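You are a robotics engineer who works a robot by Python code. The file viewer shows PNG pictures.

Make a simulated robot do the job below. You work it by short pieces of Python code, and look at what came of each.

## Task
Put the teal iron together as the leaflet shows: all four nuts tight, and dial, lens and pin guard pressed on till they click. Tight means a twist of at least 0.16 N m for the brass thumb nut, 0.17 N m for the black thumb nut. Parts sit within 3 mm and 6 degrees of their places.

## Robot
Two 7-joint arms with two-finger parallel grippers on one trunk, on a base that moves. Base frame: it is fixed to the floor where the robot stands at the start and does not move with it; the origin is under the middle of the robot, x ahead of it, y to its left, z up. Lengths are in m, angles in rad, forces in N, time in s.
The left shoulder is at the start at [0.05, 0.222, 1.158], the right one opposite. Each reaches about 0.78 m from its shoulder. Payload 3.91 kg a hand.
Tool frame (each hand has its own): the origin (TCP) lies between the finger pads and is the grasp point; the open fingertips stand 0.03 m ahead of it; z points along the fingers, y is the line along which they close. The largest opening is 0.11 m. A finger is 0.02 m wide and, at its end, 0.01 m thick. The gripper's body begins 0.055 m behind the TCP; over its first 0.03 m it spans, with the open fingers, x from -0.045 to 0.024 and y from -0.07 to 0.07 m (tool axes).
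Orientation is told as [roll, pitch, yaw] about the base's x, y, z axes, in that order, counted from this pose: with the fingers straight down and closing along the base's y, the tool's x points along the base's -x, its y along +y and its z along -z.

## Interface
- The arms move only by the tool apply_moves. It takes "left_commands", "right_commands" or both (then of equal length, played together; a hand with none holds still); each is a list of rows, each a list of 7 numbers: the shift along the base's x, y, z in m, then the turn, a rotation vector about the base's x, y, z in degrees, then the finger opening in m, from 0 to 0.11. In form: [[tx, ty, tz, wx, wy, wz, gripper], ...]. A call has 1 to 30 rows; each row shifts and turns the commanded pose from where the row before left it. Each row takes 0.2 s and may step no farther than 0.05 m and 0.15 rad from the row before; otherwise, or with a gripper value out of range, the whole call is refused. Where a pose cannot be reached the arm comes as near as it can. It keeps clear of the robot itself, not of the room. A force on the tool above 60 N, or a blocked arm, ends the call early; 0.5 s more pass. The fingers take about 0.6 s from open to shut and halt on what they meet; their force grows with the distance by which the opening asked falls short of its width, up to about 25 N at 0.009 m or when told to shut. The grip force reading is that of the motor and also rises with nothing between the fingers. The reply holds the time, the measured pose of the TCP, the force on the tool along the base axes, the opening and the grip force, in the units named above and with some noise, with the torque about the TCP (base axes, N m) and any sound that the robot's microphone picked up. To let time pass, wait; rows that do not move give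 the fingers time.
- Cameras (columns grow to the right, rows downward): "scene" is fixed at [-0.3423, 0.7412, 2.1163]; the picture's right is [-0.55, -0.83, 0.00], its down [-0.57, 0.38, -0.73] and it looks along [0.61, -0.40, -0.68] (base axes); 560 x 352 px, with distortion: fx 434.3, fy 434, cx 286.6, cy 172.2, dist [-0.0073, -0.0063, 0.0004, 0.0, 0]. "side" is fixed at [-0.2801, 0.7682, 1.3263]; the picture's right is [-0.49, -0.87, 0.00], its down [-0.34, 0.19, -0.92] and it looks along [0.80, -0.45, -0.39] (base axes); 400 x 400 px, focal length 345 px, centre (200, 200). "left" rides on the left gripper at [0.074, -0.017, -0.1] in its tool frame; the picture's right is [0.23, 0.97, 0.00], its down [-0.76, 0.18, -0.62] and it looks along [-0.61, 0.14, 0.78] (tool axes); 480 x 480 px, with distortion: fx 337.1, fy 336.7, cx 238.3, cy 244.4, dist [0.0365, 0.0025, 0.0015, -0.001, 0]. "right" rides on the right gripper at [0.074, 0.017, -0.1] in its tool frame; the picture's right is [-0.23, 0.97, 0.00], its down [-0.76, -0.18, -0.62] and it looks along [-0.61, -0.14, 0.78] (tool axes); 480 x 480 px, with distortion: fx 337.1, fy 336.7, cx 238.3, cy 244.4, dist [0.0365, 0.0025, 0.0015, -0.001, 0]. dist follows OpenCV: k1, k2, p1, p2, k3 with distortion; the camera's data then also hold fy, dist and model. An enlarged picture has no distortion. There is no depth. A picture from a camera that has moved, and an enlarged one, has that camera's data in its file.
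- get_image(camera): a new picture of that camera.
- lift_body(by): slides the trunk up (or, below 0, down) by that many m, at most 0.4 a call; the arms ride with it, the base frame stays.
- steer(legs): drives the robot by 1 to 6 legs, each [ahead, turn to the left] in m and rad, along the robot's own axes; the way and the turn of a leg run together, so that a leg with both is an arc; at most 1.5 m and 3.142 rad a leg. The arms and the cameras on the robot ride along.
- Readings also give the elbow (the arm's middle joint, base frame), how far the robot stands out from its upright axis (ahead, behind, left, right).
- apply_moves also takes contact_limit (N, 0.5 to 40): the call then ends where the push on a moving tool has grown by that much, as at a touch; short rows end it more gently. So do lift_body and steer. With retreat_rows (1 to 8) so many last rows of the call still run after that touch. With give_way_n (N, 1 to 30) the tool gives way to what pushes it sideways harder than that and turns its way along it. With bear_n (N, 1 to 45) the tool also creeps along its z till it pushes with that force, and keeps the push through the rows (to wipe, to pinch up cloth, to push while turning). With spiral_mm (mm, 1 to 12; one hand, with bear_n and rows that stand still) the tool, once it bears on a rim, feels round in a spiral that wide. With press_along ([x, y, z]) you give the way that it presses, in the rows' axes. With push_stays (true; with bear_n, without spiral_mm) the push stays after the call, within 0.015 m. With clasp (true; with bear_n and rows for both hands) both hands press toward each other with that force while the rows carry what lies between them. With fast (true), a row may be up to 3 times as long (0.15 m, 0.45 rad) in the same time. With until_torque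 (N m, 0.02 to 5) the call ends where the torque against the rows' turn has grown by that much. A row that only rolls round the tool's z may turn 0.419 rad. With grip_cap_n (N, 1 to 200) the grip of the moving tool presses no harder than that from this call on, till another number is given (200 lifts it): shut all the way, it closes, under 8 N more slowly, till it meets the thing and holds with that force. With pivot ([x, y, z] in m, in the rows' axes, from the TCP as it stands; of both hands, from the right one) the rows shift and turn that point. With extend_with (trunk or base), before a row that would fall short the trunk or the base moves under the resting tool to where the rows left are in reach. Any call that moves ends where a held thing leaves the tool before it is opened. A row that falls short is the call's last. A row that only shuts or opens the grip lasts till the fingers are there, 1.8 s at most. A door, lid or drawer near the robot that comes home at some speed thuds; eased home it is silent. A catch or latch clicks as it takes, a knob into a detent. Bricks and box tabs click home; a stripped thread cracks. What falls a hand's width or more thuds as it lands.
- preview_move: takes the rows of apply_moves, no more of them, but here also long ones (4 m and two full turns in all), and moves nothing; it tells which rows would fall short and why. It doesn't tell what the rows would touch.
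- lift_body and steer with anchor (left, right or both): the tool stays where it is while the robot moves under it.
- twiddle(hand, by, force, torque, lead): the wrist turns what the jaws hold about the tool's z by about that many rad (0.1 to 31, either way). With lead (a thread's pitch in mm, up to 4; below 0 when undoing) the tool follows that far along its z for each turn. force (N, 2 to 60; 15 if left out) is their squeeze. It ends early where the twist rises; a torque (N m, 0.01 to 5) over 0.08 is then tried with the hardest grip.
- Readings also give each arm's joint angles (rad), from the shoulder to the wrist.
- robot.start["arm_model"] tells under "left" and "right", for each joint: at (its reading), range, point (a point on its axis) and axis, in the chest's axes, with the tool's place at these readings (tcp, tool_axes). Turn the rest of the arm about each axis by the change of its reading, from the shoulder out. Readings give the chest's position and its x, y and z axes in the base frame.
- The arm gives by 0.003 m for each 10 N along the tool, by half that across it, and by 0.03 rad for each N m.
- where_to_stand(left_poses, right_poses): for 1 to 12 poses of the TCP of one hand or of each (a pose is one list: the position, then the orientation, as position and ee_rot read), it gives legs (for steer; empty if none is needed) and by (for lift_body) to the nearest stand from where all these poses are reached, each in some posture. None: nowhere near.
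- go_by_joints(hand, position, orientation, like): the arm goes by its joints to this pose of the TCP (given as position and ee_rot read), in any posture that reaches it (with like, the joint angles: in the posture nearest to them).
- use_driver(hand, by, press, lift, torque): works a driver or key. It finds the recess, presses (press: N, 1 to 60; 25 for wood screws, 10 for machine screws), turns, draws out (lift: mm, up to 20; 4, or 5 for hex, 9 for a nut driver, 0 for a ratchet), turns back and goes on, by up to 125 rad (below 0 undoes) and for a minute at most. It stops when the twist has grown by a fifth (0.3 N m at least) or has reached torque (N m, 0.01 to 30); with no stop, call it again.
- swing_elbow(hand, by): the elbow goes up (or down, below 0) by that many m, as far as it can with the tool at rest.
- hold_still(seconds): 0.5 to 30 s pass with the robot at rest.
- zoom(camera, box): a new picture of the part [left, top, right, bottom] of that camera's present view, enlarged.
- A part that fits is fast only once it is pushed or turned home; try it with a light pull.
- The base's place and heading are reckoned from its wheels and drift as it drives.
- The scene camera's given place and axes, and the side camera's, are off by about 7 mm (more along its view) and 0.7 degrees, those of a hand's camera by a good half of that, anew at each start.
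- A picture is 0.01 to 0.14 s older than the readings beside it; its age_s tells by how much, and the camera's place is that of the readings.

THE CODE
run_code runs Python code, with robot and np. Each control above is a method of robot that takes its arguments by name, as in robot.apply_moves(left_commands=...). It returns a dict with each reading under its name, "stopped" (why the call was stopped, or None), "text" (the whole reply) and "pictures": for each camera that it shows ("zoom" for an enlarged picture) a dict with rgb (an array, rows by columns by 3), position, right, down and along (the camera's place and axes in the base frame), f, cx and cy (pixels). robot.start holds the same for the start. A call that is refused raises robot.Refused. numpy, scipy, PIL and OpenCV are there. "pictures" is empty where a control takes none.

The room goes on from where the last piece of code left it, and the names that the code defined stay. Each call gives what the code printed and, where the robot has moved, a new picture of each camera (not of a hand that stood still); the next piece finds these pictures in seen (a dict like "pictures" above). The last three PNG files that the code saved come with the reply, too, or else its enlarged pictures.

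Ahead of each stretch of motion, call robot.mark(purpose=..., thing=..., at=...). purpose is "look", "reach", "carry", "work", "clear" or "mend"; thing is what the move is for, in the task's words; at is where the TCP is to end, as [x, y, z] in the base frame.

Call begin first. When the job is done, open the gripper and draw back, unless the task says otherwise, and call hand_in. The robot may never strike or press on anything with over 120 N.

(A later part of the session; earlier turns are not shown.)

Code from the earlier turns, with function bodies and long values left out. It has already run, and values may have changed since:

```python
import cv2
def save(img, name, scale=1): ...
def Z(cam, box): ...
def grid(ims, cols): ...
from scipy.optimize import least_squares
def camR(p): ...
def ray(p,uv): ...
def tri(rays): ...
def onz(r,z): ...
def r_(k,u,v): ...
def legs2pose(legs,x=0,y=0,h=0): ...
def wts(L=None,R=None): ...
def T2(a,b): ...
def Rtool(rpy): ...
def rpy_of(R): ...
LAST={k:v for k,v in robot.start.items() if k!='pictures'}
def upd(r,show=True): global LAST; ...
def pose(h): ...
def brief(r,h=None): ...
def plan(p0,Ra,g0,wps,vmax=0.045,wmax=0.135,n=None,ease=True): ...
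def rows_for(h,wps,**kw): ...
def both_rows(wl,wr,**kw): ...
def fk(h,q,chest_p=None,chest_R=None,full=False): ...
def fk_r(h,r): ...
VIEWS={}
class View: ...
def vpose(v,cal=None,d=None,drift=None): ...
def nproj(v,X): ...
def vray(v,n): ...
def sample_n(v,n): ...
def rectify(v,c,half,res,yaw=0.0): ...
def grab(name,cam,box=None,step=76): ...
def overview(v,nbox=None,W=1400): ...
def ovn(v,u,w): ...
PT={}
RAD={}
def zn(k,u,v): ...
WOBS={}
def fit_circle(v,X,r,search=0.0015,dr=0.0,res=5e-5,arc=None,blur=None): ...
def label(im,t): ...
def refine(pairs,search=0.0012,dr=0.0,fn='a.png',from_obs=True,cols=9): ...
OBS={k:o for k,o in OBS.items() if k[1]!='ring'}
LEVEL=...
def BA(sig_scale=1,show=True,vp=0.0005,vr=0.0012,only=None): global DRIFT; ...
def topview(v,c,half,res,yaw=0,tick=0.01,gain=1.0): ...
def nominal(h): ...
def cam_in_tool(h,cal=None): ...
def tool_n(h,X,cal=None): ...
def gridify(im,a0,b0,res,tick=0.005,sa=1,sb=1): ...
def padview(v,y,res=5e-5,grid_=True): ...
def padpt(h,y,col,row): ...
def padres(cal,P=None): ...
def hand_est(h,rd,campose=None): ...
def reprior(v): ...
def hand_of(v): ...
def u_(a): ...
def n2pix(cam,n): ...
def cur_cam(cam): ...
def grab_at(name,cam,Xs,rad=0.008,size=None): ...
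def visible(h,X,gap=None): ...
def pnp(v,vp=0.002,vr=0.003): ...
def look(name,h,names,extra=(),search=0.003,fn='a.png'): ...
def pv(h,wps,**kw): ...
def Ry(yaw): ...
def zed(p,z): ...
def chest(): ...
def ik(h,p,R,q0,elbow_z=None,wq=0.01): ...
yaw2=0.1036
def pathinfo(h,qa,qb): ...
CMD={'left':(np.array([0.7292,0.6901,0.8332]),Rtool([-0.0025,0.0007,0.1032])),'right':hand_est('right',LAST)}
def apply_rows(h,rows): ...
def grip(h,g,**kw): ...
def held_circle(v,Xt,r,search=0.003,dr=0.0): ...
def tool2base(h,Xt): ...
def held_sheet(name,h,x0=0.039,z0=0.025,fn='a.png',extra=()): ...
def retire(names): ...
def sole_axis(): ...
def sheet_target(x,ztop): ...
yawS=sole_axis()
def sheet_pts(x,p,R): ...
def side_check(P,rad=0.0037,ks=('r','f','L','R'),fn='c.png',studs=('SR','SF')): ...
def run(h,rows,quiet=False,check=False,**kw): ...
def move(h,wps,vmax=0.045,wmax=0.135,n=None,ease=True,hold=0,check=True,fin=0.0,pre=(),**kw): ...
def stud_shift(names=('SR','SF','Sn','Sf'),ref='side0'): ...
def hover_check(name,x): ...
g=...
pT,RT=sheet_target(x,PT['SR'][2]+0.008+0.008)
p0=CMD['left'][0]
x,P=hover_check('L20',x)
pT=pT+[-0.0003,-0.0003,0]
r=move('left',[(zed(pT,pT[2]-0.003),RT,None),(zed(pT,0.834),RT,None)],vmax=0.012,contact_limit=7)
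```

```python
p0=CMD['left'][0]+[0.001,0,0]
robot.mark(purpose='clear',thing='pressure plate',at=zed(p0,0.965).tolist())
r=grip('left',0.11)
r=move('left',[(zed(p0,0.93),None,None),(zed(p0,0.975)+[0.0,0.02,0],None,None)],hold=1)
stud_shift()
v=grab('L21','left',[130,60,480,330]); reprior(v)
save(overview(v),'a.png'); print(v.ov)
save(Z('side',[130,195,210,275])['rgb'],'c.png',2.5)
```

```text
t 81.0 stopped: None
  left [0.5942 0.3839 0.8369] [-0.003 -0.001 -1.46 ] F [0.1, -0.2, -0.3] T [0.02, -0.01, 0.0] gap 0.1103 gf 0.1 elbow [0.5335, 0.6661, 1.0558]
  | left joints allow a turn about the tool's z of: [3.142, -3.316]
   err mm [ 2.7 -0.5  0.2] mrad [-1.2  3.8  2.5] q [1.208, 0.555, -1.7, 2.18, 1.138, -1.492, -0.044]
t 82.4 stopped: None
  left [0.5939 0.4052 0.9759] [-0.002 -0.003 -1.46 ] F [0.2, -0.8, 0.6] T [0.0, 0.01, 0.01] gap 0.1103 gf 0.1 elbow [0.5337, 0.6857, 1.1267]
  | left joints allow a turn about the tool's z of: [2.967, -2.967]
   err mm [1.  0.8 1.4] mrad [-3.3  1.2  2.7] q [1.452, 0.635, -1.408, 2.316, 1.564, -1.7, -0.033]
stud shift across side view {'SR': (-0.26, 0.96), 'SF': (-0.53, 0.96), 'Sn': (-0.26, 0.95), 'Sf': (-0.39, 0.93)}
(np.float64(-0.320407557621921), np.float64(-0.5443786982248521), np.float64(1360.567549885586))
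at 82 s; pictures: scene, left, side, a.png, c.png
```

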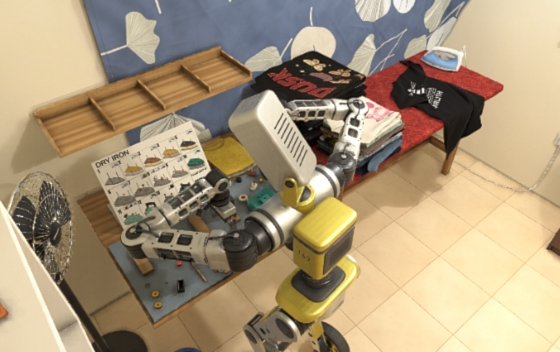

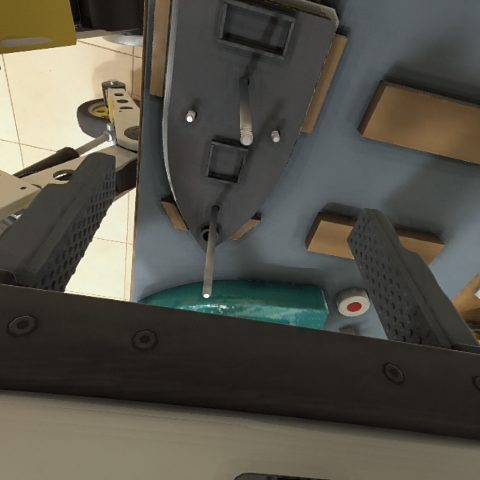

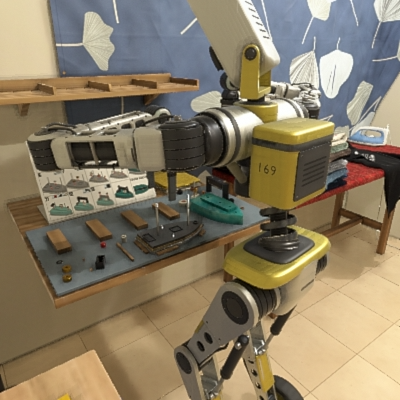

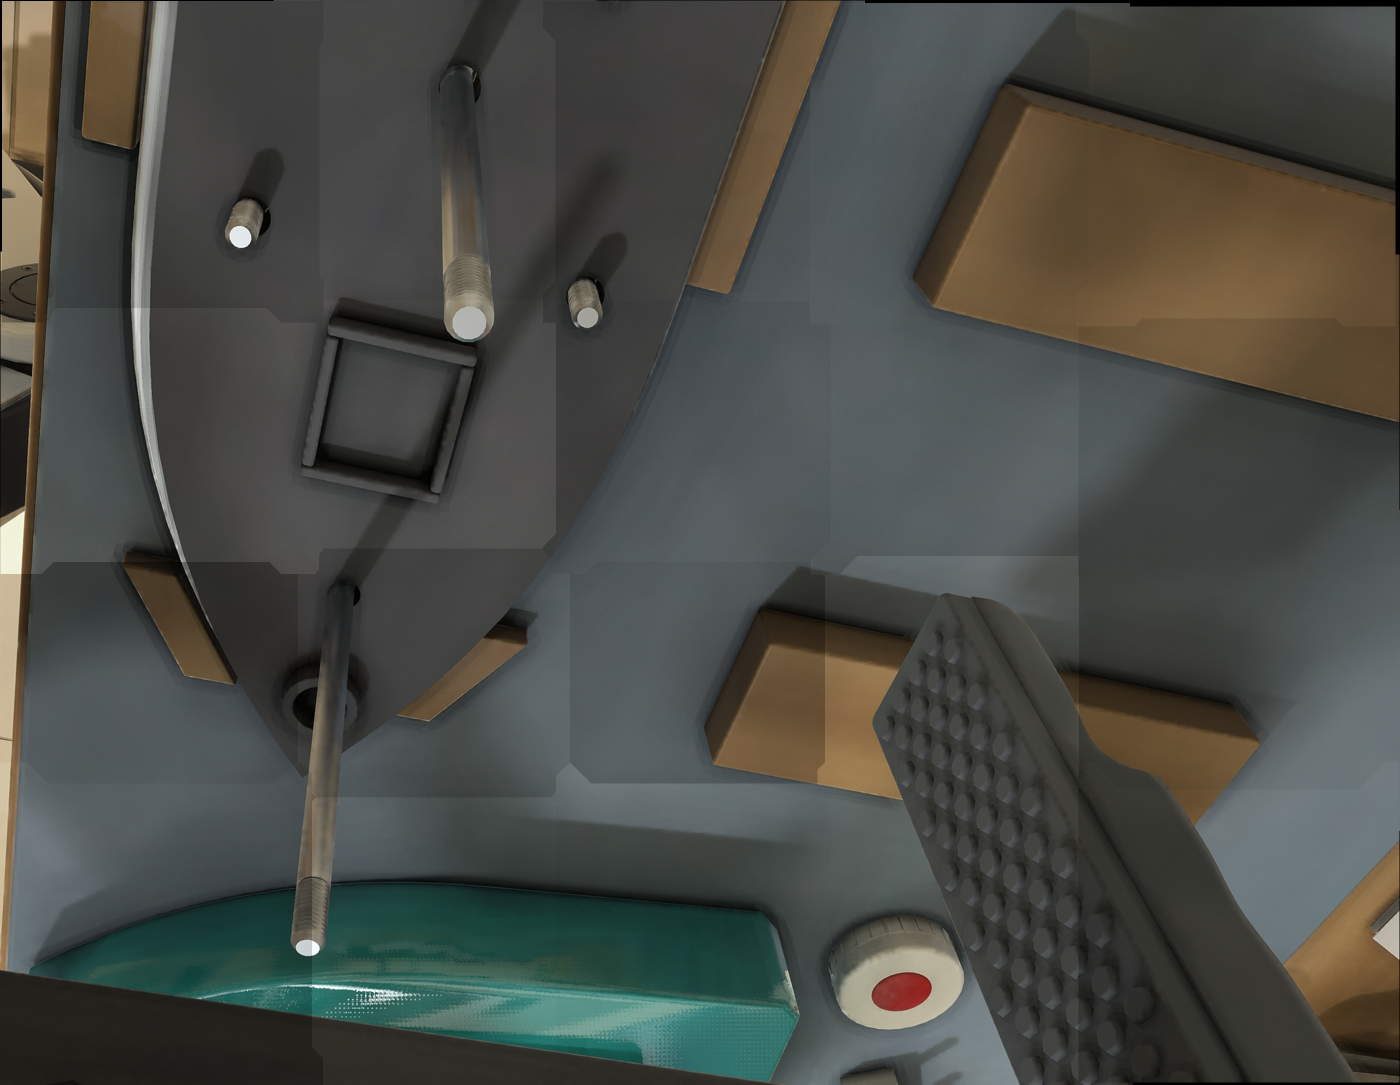

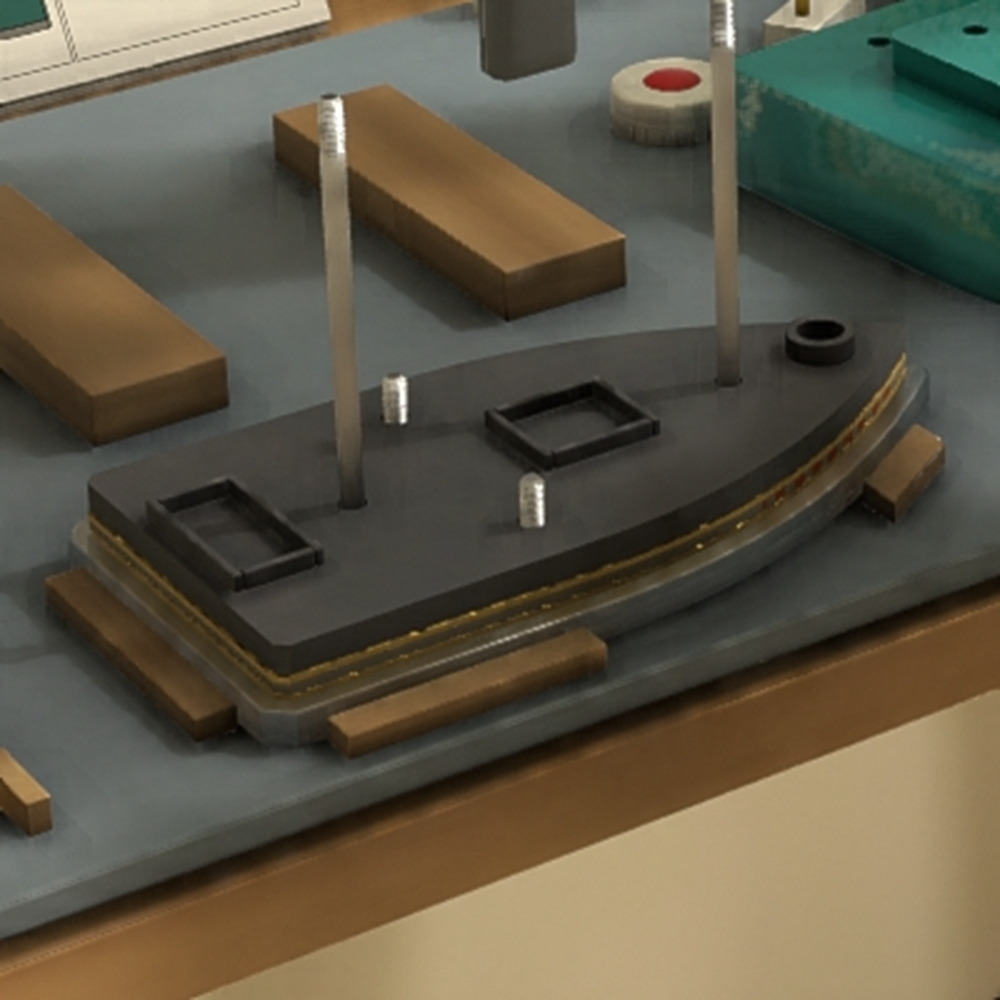

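```python
# keep the old stud landmarks under other names for the calibration
for n in ('SR','SF','Sn','Sf'):
    PT[n+'0']=PT[n].copy(); RAD[n+'0']=RAD[n]
    for k in [k for k in OBS if k[1]==n]:
        OBS[(k[0],n+'0')]=OBS.pop(k)
        if k in WOBS: WOBS[(k[0],n+'0')]=WOBS.pop(k)
LEVEL+= [['SR0','SF0'],['Sn0','Sf0']]
SOLE=np.r_[((PT['SR']+PT['SF'])/2-0.055*u_(sole_axis()))[:2],sole_axis()]
ZL,ZS=PT['SR'][2],PT['Sn'][2]
def iron(u,v,z,S=None):
    S=SOLE if S is None else S; return np.array([S[0]+u*np.cos(S[2])-v*np.sin(S[2]),S[1]+u*np.sin(S[2])+v*np.cos(S[2]),z])
def to_iron(X): d=np.array(X)[:2]-SOLE[:2]; c,s=np.cos(SOLE[2]),np.sin(SOLE[2]); return np.array([c*d[0]+s*d[1],-s*d[0]+c*d[1],X[2]])
for n in ('SR','SF','Sn','Sf'): print(n,to_iron(PT[n]))
LOC={'SR':(0,0,ZL),'SF':(0.110,0,ZL),'Sn':(0.031,-0.033,ZS),'Sf':(0.031,0.033,ZS)}
def set_sole(S):
    global SOLE,yawS
    SOLE=np.array(S); yawS=SOLE[2]
    for n,l in LOC.items(): PT[n]=iron(*l)
set_sole(SOLE); S_old=SOLE.copy()
v=VIEWS['L21']; refine([('L21',n) for n in ('SR','SF','Sn','Sf','dial')],search=0.003,fn='a.png')
sh={'SR':-0.39,'SF':-0.66,'Sn':-0.39,'Sf':-0.52}; rs=vpose(VIEWS['side0'])[1][:,0]
def f(x):
    p,R=vpose(v,d=x[:6]); out=[x[:3]/0.001,x[3:6]/0.0007]
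    for n in ('SR','SF','Sn','Sf','dial'):
        X=iron(*LOC[n],S=x[6:]) if n in LOC else PT[n]; Y=(X-p)@R; out.append((Y[:2]/Y[2]-OBS[('L21',n)])*Y[2]/(0.0001 if n in LOC else 0.0003))
        if n in LOC: out.append([((X-iron(*LOC[n],S=S_old))@rs-sh[n]/1000)/0.00015])
    return np.concatenate(out)
s=least_squares(f,np.r_[np.zeros(6),SOLE],x_scale=1e-3); print(np.round(s.fun,1),(s.x[6:]-S_old)*1000); v.d=s.x[:6]; set_sole(s.x[6:])
for k in [k for k in OBS if k[0]=='L21']: del OBS[k]
v.tiles+=[Z('left',[215,0,295,80])]
zp=0.8148
save(np.hstack([topview(v,iron(0.0625,0,zp+0.005),0.025,7e-5,yawS,0.005,1.8),topview(v,iron(-0.032,0,zp+0.005),(0.025,0.03),7e-5,yawS,0.005,1.8)]),'b.png')
vs=grab('side1','side',[135,215,205,262])
save(np.hstack([topview(vs,iron(0.0625,0,zp+0.005),0.025,7e-5,yawS,0.005,1.8),topview(vs,iron(-0.032,0,zp+0.005),(0.025,0.03),7e-5,yawS,0.005,1.8)]),'c.png')
```

```text
SR [-0.0001 -0.      0.9231]
SF [ 0.1101 -0.      0.9231]
Sn [ 0.031  -0.0331  0.8272]
Sf [0.031  0.0328 0.8272]
[-0.7 -0.  -0.7 -0.4  0.8 -1.1 -0.  -1.1 -0.1  0.1  0.   0.6  0.1  0.5  0.   0.1  0.3  0.  -0.9  0.3] [ 0.9807 -0.088   2.5   ]
at 82 s; pictures: a.png, b.png, c.png
```

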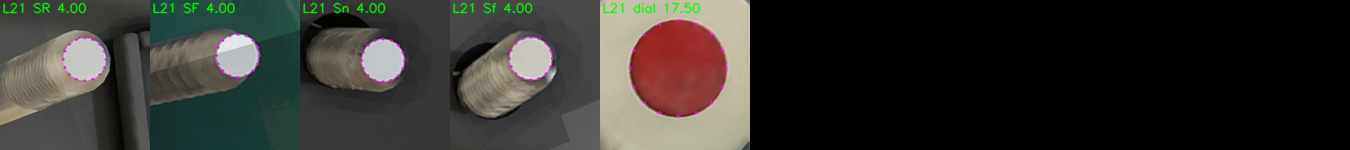

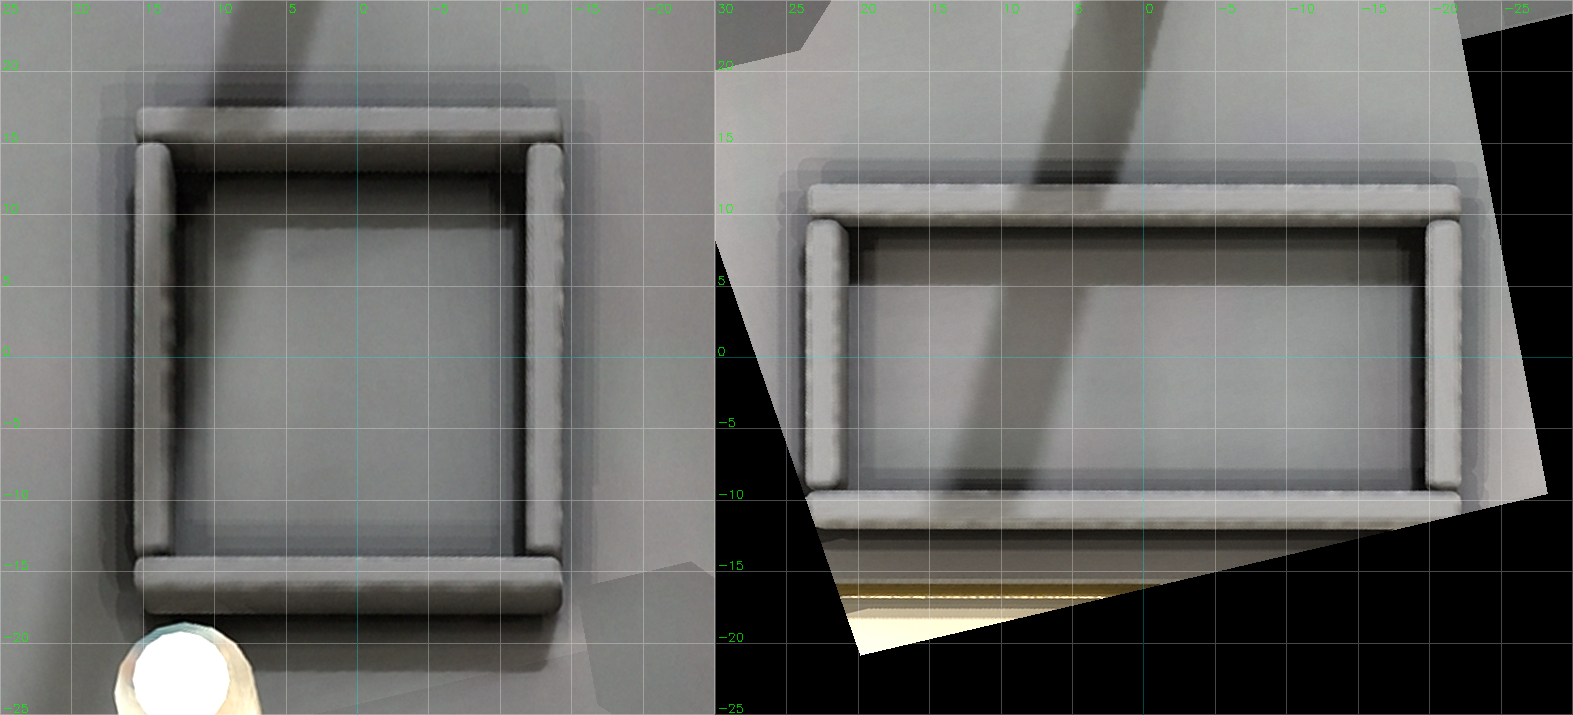

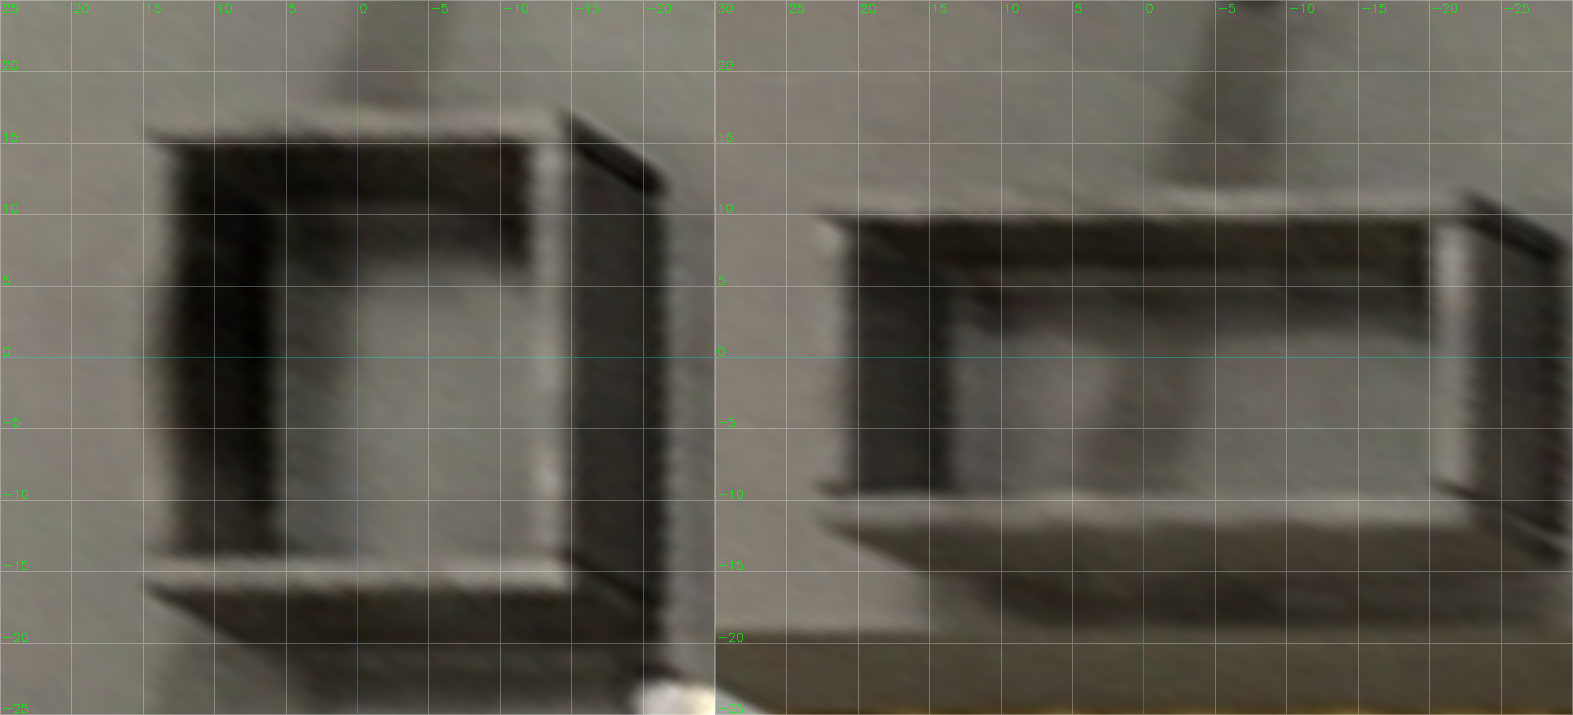

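```python
ZMAT=0.7909
def yaw_to(a,b):  # yaw that points the tool's +x (camera side) from a toward b
    d=np.array(b)-np.array(a); return np.arctan2(-d[1],-d[0])
ySf=yaw_to(PT['Sf'],PT['SR']); ySn=yaw_to(PT['Sn'],PT['SR']); print(ySf,ySn)
g=zed(PT['w1'],ZMAT+0.03)
robot.mark(purpose='reach',thing='washer',at=g.tolist())
r=move('left',[([0.61,0.52,0.96],Ry(-1.15),0.08),([0.625,0.68,0.89],Ry(ySf-0.1),0.04),(zed(g,0.833),Ry(ySf),0.032)],fin=0.016)
def rel_circle(name,h,X,rad,search=0.004,dr=0.0,fn='a.png',extra=()):
    v=grab_at(name,h,[X]+list(extra),rad=rad+0.005); Xm,rr,sc,vis=fit_circle(v,X,rad,search,dr); p,R=hand_of(v)
    save(cv2.resize(vis,(450,450)),fn); print('diam',round(rr*2000,2),'seen at',Xm,'in tool',(Xm-p)@R); return Xm,v
Xm,v=rel_circle('L22','left',PT['w1'],0.009,dr=0.0002)
```

```text
-0.6468873371141114 -2.280163330769546
t 85.1 stopped: None
  left [0.6235 0.7082 0.8325] [ 0.004 -0.001 -0.644] F [0.3, 0.2, 0.1] T [-0.01, 0.0, -0.03] gap 0.0324 gf 0.1 elbow [0.3572, 0.7603, 1.1149]
  | left joints allow a turn about the tool's z of: [2.618, -3.316]
   err mm [ 1.   0.8 -0.5] mrad [ 2.3 -3.9  2.2] q [1.11, 1.274, -1.466, 1.768, 1.365, -1.265, -0.374]
diam 18.0 seen at [0.6234 0.707  0.7927] in tool [ 0.0001 -0.0016  0.0402]
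at 85 s; pictures: scene, left, side, a.png
```

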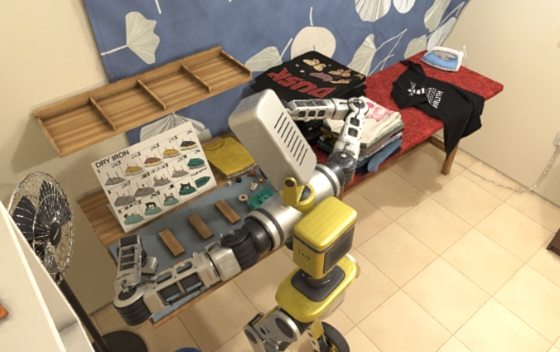

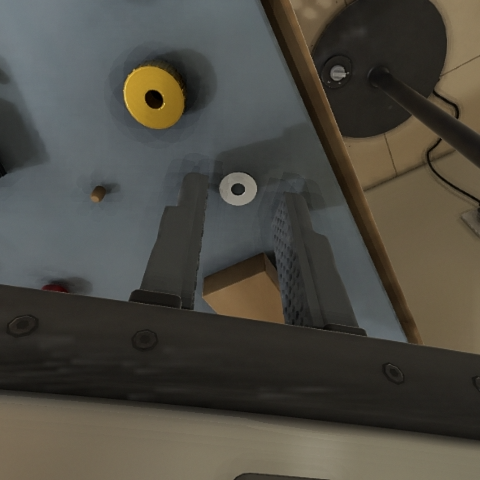

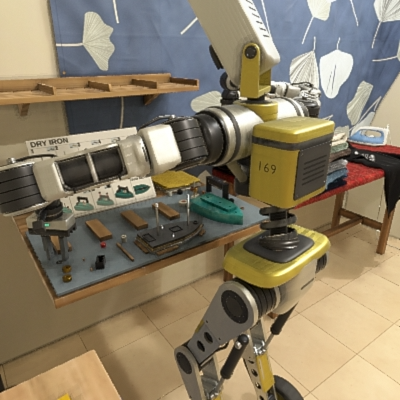

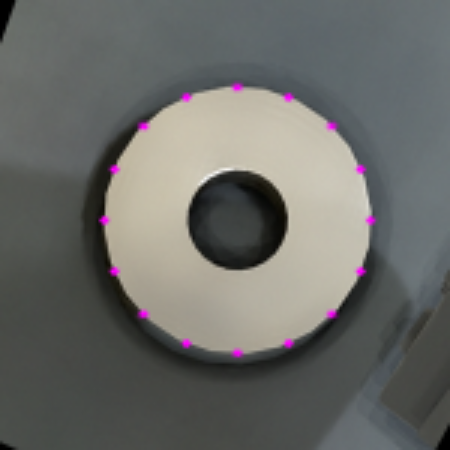

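```python
p0,R=CMD['left']; p1=p0+R@[0.0001,-0.0014,0]
r=move('left',[(zed(p1,0.826),None,None),(zed(p1,0.8185),None,None)],n=4,ease=False,contact_limit=3)
Xm,v=rel_circle('L23','left',PT['w1'],0.009,dr=0.0002)
print(CMD['left'][0])
```

```text
t 86.5 stopped: stopped in row 4 (left hand): the force on the tool changed by as much as was asked; the commanded pose now lies on the row's line, as far along as the tool got
  left [0.6229 0.7074 0.8226] [ 0.003 -0.001 -0.645] F [0.3, -1.1, 0.0] T [0.01, 0.01, -0.02] gap 0.0324 gf 0.5 elbow [0.3567, 0.7631, 1.1079]
  | left joints allow a turn about the tool's z of: [2.618, -3.316]
  | stopped in row 4 (left hand): the force on the tool changed by as much as was asked; the commanded pose now lies on the row's line, as far along as the tool got
   err mm [0.9 0.7 0. ] mrad [ 1.2 -2.9  2.1] q [1.087, 1.265, -1.471, 1.758, 1.353, -1.241, -0.37]
diam 18.05 seen at [0.6237 0.7075 0.7927] in tool [-0.0001  0.0002  0.0299]
[0.6221 0.7068 0.8224]
at 86 s; pictures: scene, left, side, a.png
```

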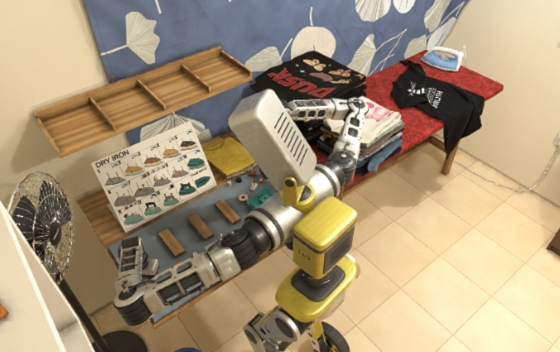

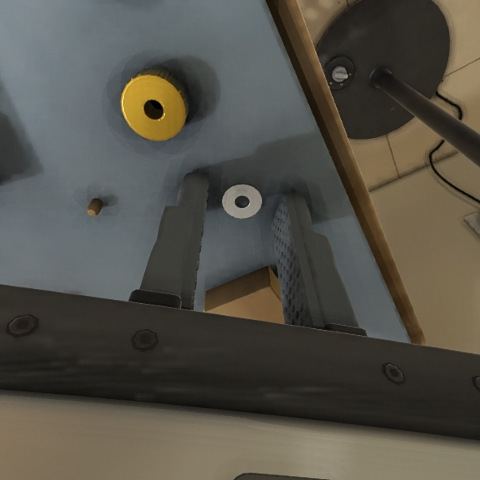

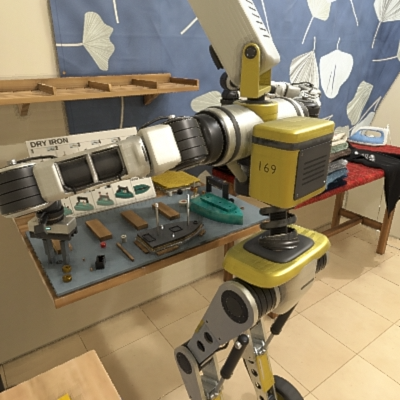

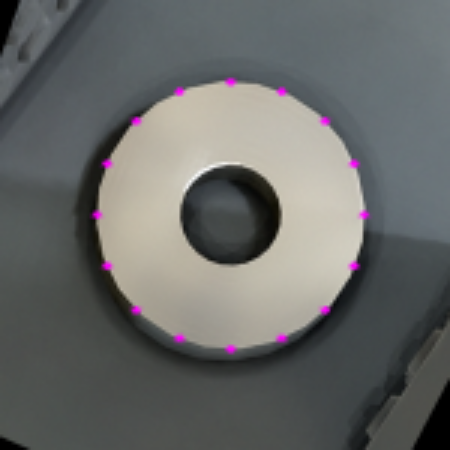

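```python
r=run('left',[[0,0,-0.0015,0,0,0,0.026],[0,0,0,0,0,0,0.026],[0,0,0,0,0,0,0.026],[0,0,0,0,0,0,0.026]])
Xm,v=rel_circle('L24','left',PT['w1'],0.009,dr=0.0002)
save(Z('side',[30,235,96,301])['rgb'],'b.png',2)
```

```text
t 87.3 stopped: None
  left [0.6228 0.7071 0.8225] [ 0.002 -0.002 -0.644] F [-0.4, -1.0, 2.5] T [-0.05, 0.05, 0.01] gap 0.0264 gf 0.9 elbow [0.3551, 0.7611, 1.1073]
  | left joints allow a turn about the tool's z of: [2.618, -3.316]
   err mm [0.9 0.3 1.5] mrad [-0.1 -3.   2.3] q [1.087, 1.264, -1.471, 1.758, 1.354, -1.241, -0.37]
diam 18.05 seen at [0.6238 0.7074 0.7927] in tool [0.     0.0006 0.0299]
at 87 s; pictures: scene, left, side, a.png, b.png
```

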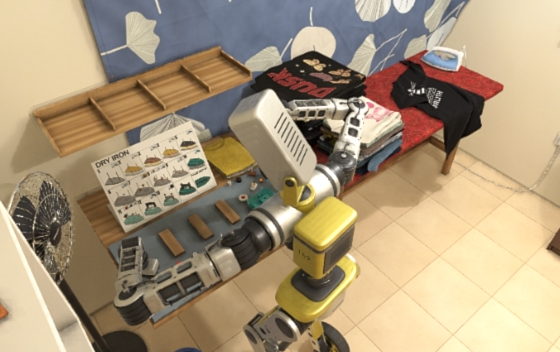

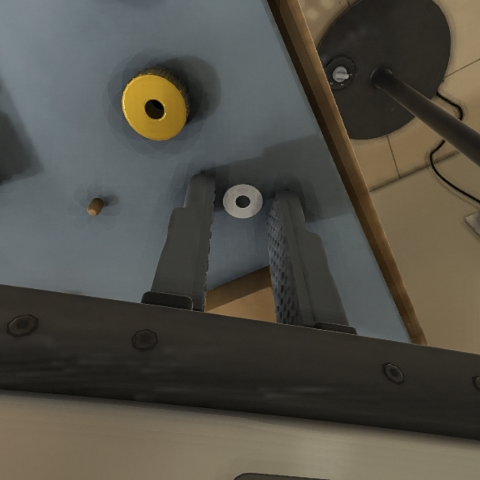

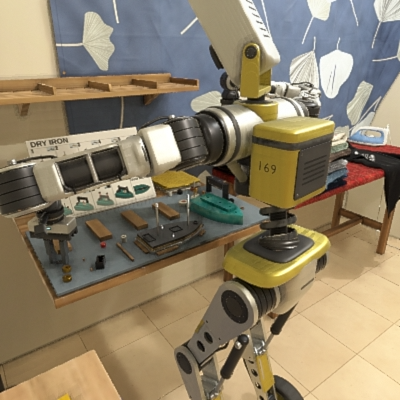

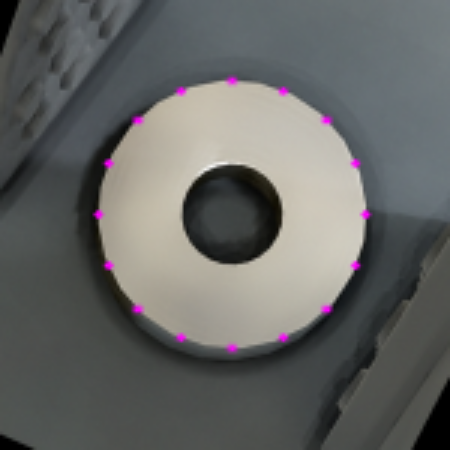

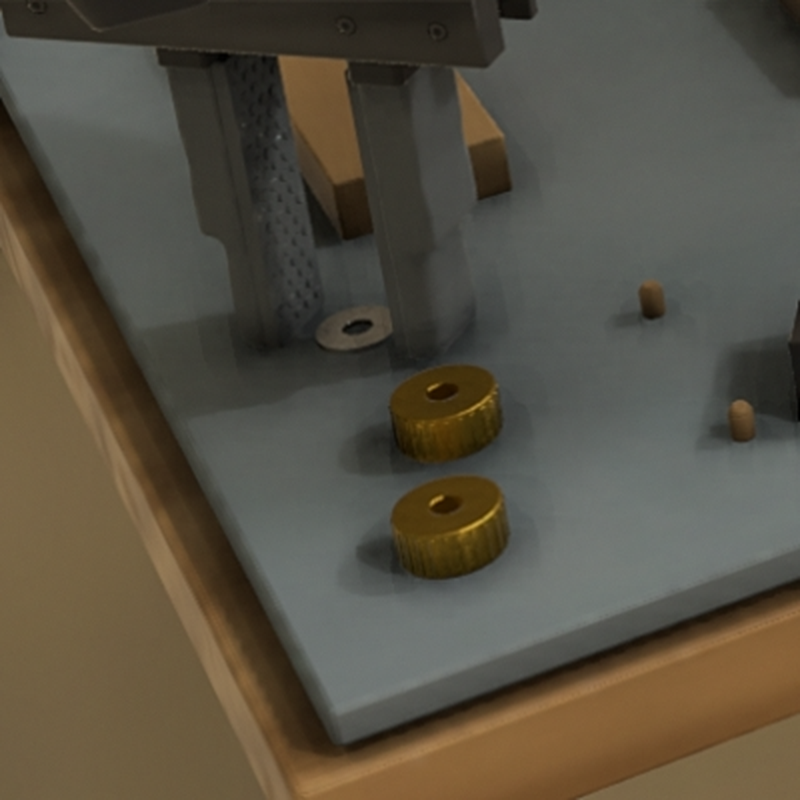

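```python
r=grip('left',0.0,grip_cap_n=12)
def held_round(name,h,Xt,rad,dr=0.0003,search=0.003,extra=(),fn='a.png'):
    v=grab_at(name,h,[tool2base(h,Xt)]+list(extra),rad=rad+0.004); X,rr,vis,n=held_circle(v,Xt,rad,search,dr)
    c=cam_in_tool(h)[0]; Xs=c+(X-c)*rad/rr
    save(cv2.resize(vis,(450,450)),fn); print('held: on given plane',X,'diam',round(rr*2000,2),'by size',Xs); return X,v
W,v=held_round('L25','left',[0,0,0.0295],0.009)
assert abs(r['left_finger_gap']-0.017)<0.002
retire(['w1'])
def place_pose(target,Xt,yaw):
    R=Ry(yaw); return np.array(target)-R@np.array(Xt),R
pT,RT=place_pose(PT['Sf']+[0,0,0.0016+0.006],W,ySf); print(pT)
robot.mark(purpose='carry',thing='washer',at=zed(pT,0.847).tolist())
p0=CMD['left'][0]
r=move('left',[(zed(p0,0.85),None,None),([0.64,0.60,0.93],None,None),([0.655,0.46,0.972],None,None),(zed(pT,0.955)+[0.008,-0.004,0],RT,None),(pT,RT,None)],fin=0.016)
W,v=held_round('L26','left',W,0.009,extra=[PT['Sf'],PT['Sn']])
save(Z('side',[130,180,210,260])['rgb'],'b.png',2.5)
save(topview(v,PT['Sf'],0.016,4e-5,ySf,tick=0.002),'c.png')
```

```text
t 88.7 stopped: None
  left [0.6232 0.7077 0.8225] [ 0.    -0.001 -0.644] F [-0.6, -0.4, 2.9] T [-0.05, 0.06, 0.01] gap 0.0162 gf 11.9 elbow [0.3566, 0.7633, 1.1081]
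  | left joints allow a turn about the tool's z of: [2.618, -3.316]
   err mm [1.1 1.3 1.2] mrad [ 0.4 -0.3  3.2] q [1.087, 1.262, -1.471, 1.752, 1.354, -1.244, -0.372]
held: on given plane [-0.0014  0.0022  0.0295] diam 17.65 by size [-0.003   0.0026  0.0321]
[0.6237 0.3969 0.8643]
t 92.0 stopped: None
  left [0.6246 0.3978 0.8652] [ 0.002 -0.001 -0.644] F [0.0, -0.2, 0.0] T [0.0, -0.02, 0.03] gap 0.0162 gf 11.8 elbow [0.5286, 0.67, 1.0619]
  | left joints allow a turn about the tool's z of: [3.665, -2.618]
   err mm [0.8 0.9 1. ] mrad [ 0.6 -2.2  2. ] q [1.194, 0.578, -1.553, 2.126, 1.201, -1.576, 0.651]
held: on given plane [-0.0022  0.0022  0.0295] diam 17.7 by size [-0.0036  0.0025  0.0317]
at 92 s; pictures: scene, left, side, a.png, b.png, c.png
```

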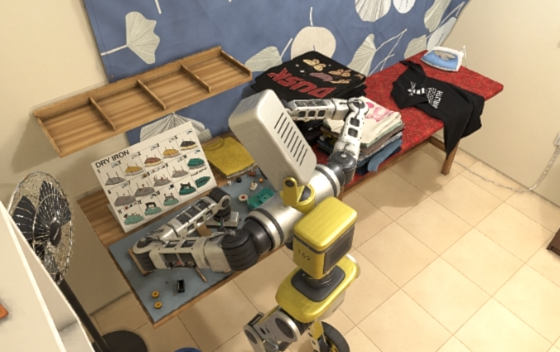

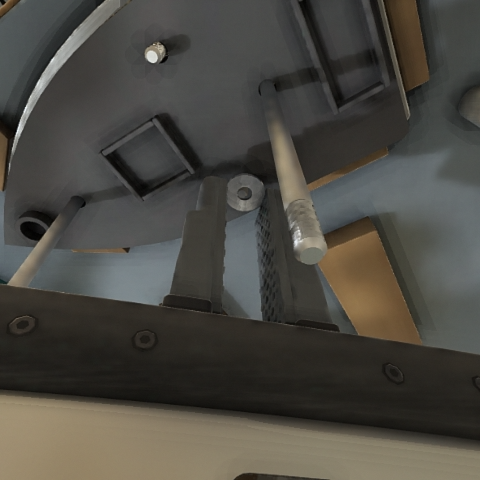

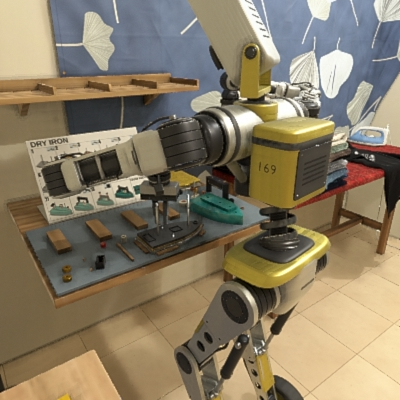

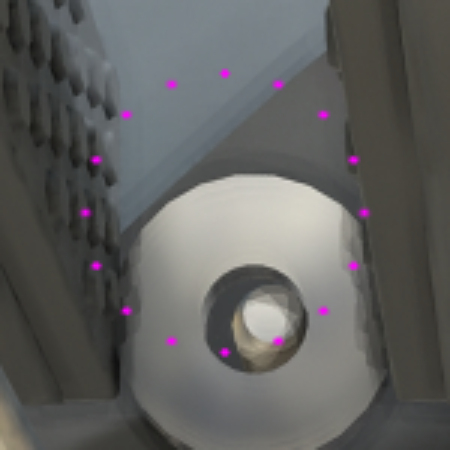

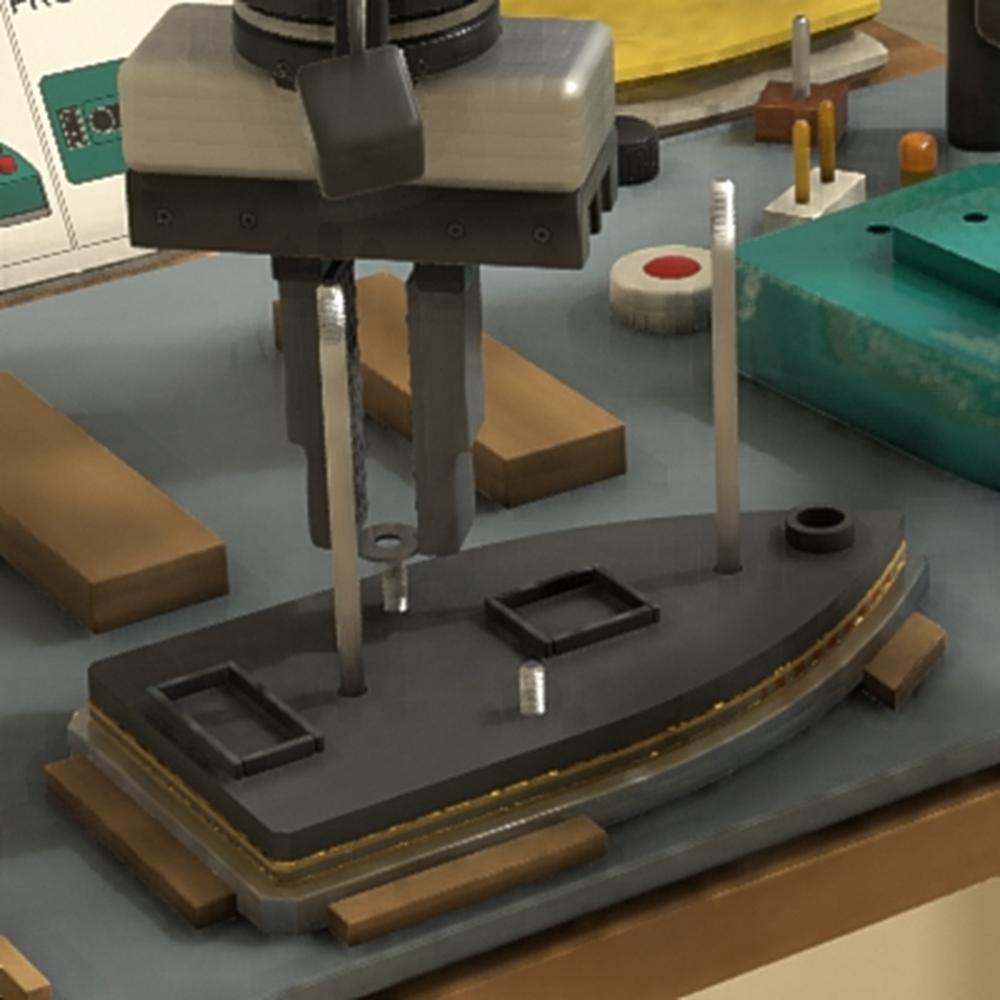

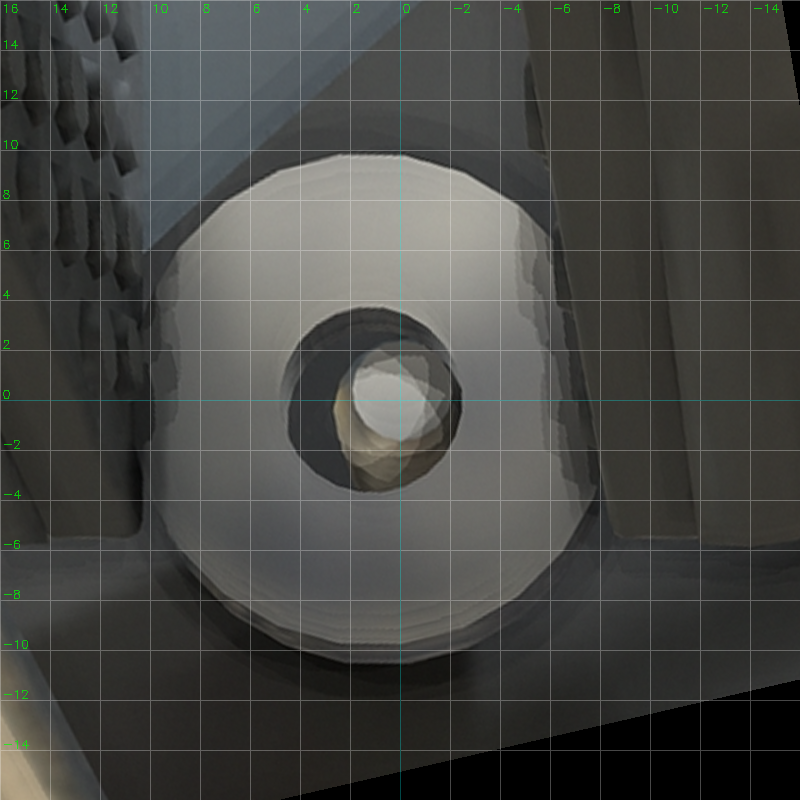

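```python
vs=grab_at('sideW','side',[PT['Sf']+[0,0,0.004]])
def crop(v,X,half,W=700):
    p,R=vpose(v); d=(np.array(X)-p)@R[:,2]; c=nproj(v,X); k=half/d
    im=overview(v,[c[0]-k,c[1]-k,c[0]+k,c[1]+k],W); return np.clip(im*min(2.2,215/np.percentile(im,99)),0,255)
def dots(im,v,Xs,col=(255,0,255)):
    im=np.ascontiguousarray(im.astype(np.uint8))
    for X in Xs:
        q=(nproj(v,X)-v.ov[:2])*v.ov[2]-.5; cv2.circle(im,(int(q[0]*16),int(q[1]*16)),24,col,-1,cv2.LINE_AA,4)
    return im
def ring(c,r,n=24,R=np.eye(3)): t=np.linspace(0,2*np.pi,n,endpoint=False); return np.array(c)+np.stack([r*np.cos(t),r*np.sin(t),0*t],1)@R.T
v=VIEWS['L26']
save(np.hstack([dots(crop(v,PT['Sf'],0.016),v,ring(PT['Sf'],0.002,8)),dots(crop(vs,PT['Sf']+[0,0,0.003],0.016),vs,ring(PT['Sf'],0.002,8))]),'a.png')
```

```text
at 92 s; pictures: a.png
```

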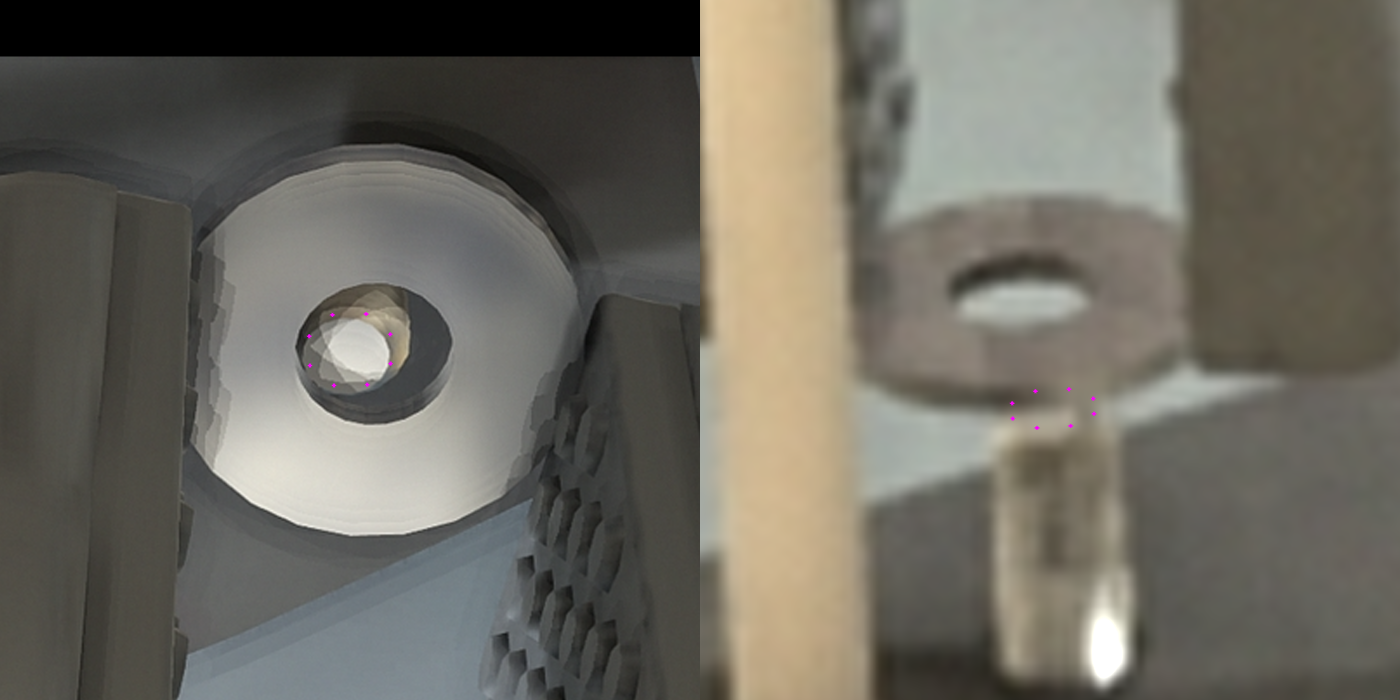

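```python
Xw,e=tri([vray(v,ovn(v,374,354)),vray(vs,ovn(vs,320,291))]); p,R=hand_of(v); W=(Xw-p)@R
print(Xw,e,'minus stud mm',(Xw-PT['Sf'])*1000,'in tool',W)
d=PT['Sf']+[0,0,0.0016+0.002]-Xw
p0=CMD['left'][0]
r=move('left',[(p0+[d[0],d[1],d[2]*0.5],None,None),(p0+d,None,None)],n=2,ease=False,hold=1)
def two_views(name,h,X,half=0.016,marks=(),fn='a.png',extra=()):
    v=grab_at(name,h,[X]+list(extra),rad=half); vs=grab_at('sideW','side',[X])
    save(np.hstack([dots(crop(v,X,half),v,marks),dots(crop(vs,X,half),vs,marks)]),fn); return v,vs
Xp=tool2base('left',W); print('predicted washer - stud',(Xp-PT['Sf'])*1000)
v,vs=two_views('L27','left',PT['Sf']+[0,0,0.002],marks=np.vstack([ring(PT['Sf'],0.002,8),ring(Xp,0.0034,16)]))
```

```text
[0.6222 0.4005 0.8356] [np.float64(0.00010498111857512746), np.float64(0.00010498111857523923)] minus stud mm [-3.9299  2.8071  8.4532] in tool [0.0043 0.0005 0.0302]
t 92.7 stopped: None
  left [0.6263 0.3956 0.8621] [ 0.    -0.001 -0.644] F [0.1, -0.5, -0.2] T [0.03, 0.02, 0.0] gap 0.0162 gf 12.0 elbow [0.5285, 0.6674, 1.0584]
  | left joints allow a turn about the tool's z of: [3.665, -2.618]
   err mm [-1.3  1.4  1.6] mrad [0.3 0.3 2.4] q [1.185, 0.565, -1.559, 2.107, 1.192, -1.571, 0.648]
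predicted washer - stud [-2.9558  0.716   3.6836]
at 93 s; pictures: scene, left, side, a.png
```

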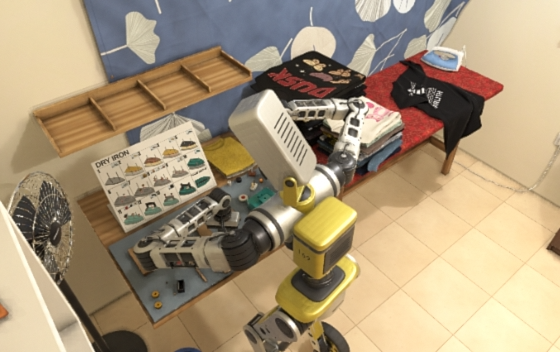

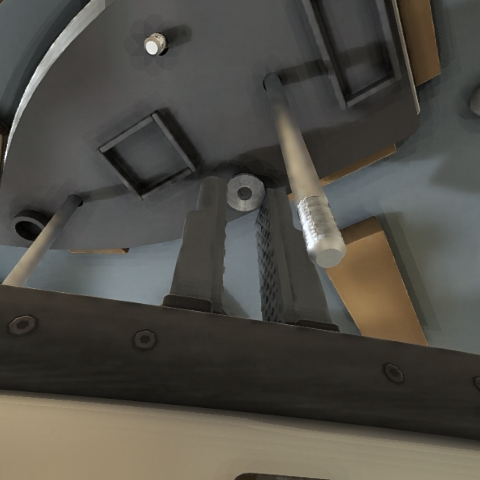

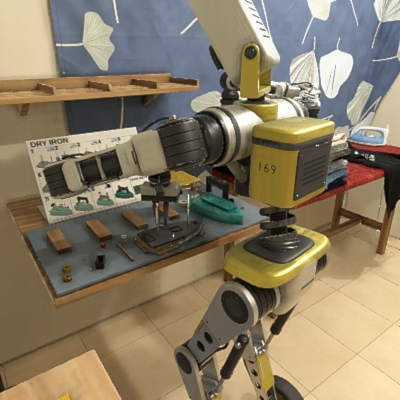

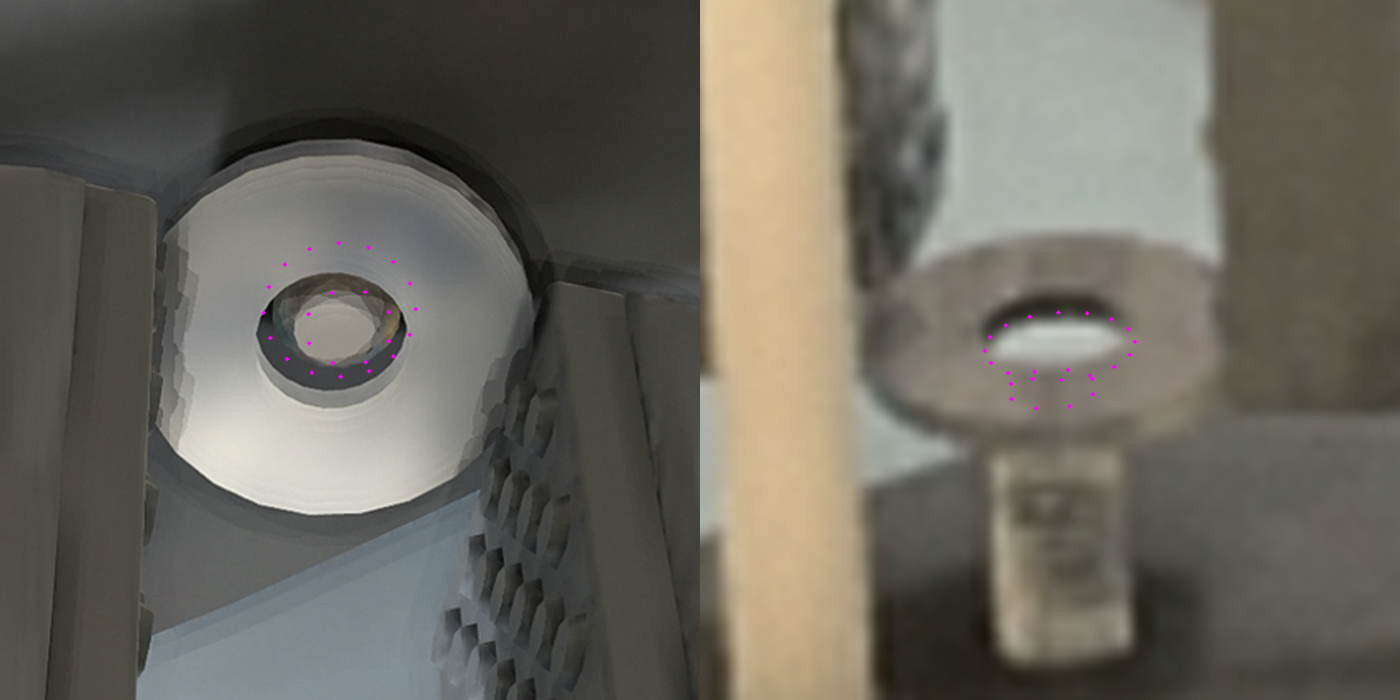

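```python
o_sf=ovn(v,334,331); o_w=ovn(v,332,340); o_ws=ovn(vs,355,331)
def fix(name,h,names=('SR','SF','Sn','Sf'),manual={},extra=(),fn='b.png',search=0.002):
    ns=[n for n in names if visible(h,PT[n])]
    v=grab_at(name,h,[PT[n] for n in ns]+list(extra),rad=0.008)
    for k in [k for k in OBS if k[0]==name]: del OBS[k]
    refine([(name,n) for n in ns],search=search,fn=fn)
    for n,o in manual.items(): OBS[(name,n)]=o
    pnp(v,vp=0.0008,vr=0.0012); v.obs={k:OBS.pop(k) for k in [k for k in OBS if k[0]==name]}
    p,R=hand_of(v); print(' hand',p,rpy_of(R),'minus command mm',np.round((p-CMD[h][0])*1000,1)); return v
v=fix('L27b','left',('SR','Sn'),{'Sf':o_sf})
Xw,e=tri([vray(v,o_w),vray(vs,o_ws)]); p,R=hand_of(v); print('washer - stud',(Xw-PT['Sf'])*1000,e,'in tool',(Xw-p)@R, (p+R@W-PT['Sf'])*1000)
```

```text
L27b pnp res mm {'SR': 0.07, 'Sn': 0.05, 'Sf': 0.09} d [ 0.  -0.6  0.6  0.7  0.3 -1.4]
 hand [0.6281 0.3952 0.8603] [ 0.0007 -0.0004 -0.6441] minus command mm [0.4 1.1 0.9]
washer - stud [-1.7793  0.4619  3.8738] [np.float64(2.4251527898756882e-05), np.float64(2.4251527898545006e-05)] in tool [0.0048 0.0002 0.0292] [-1.1973  0.3559  2.9348]
at 93 s; pictures: b.png
```

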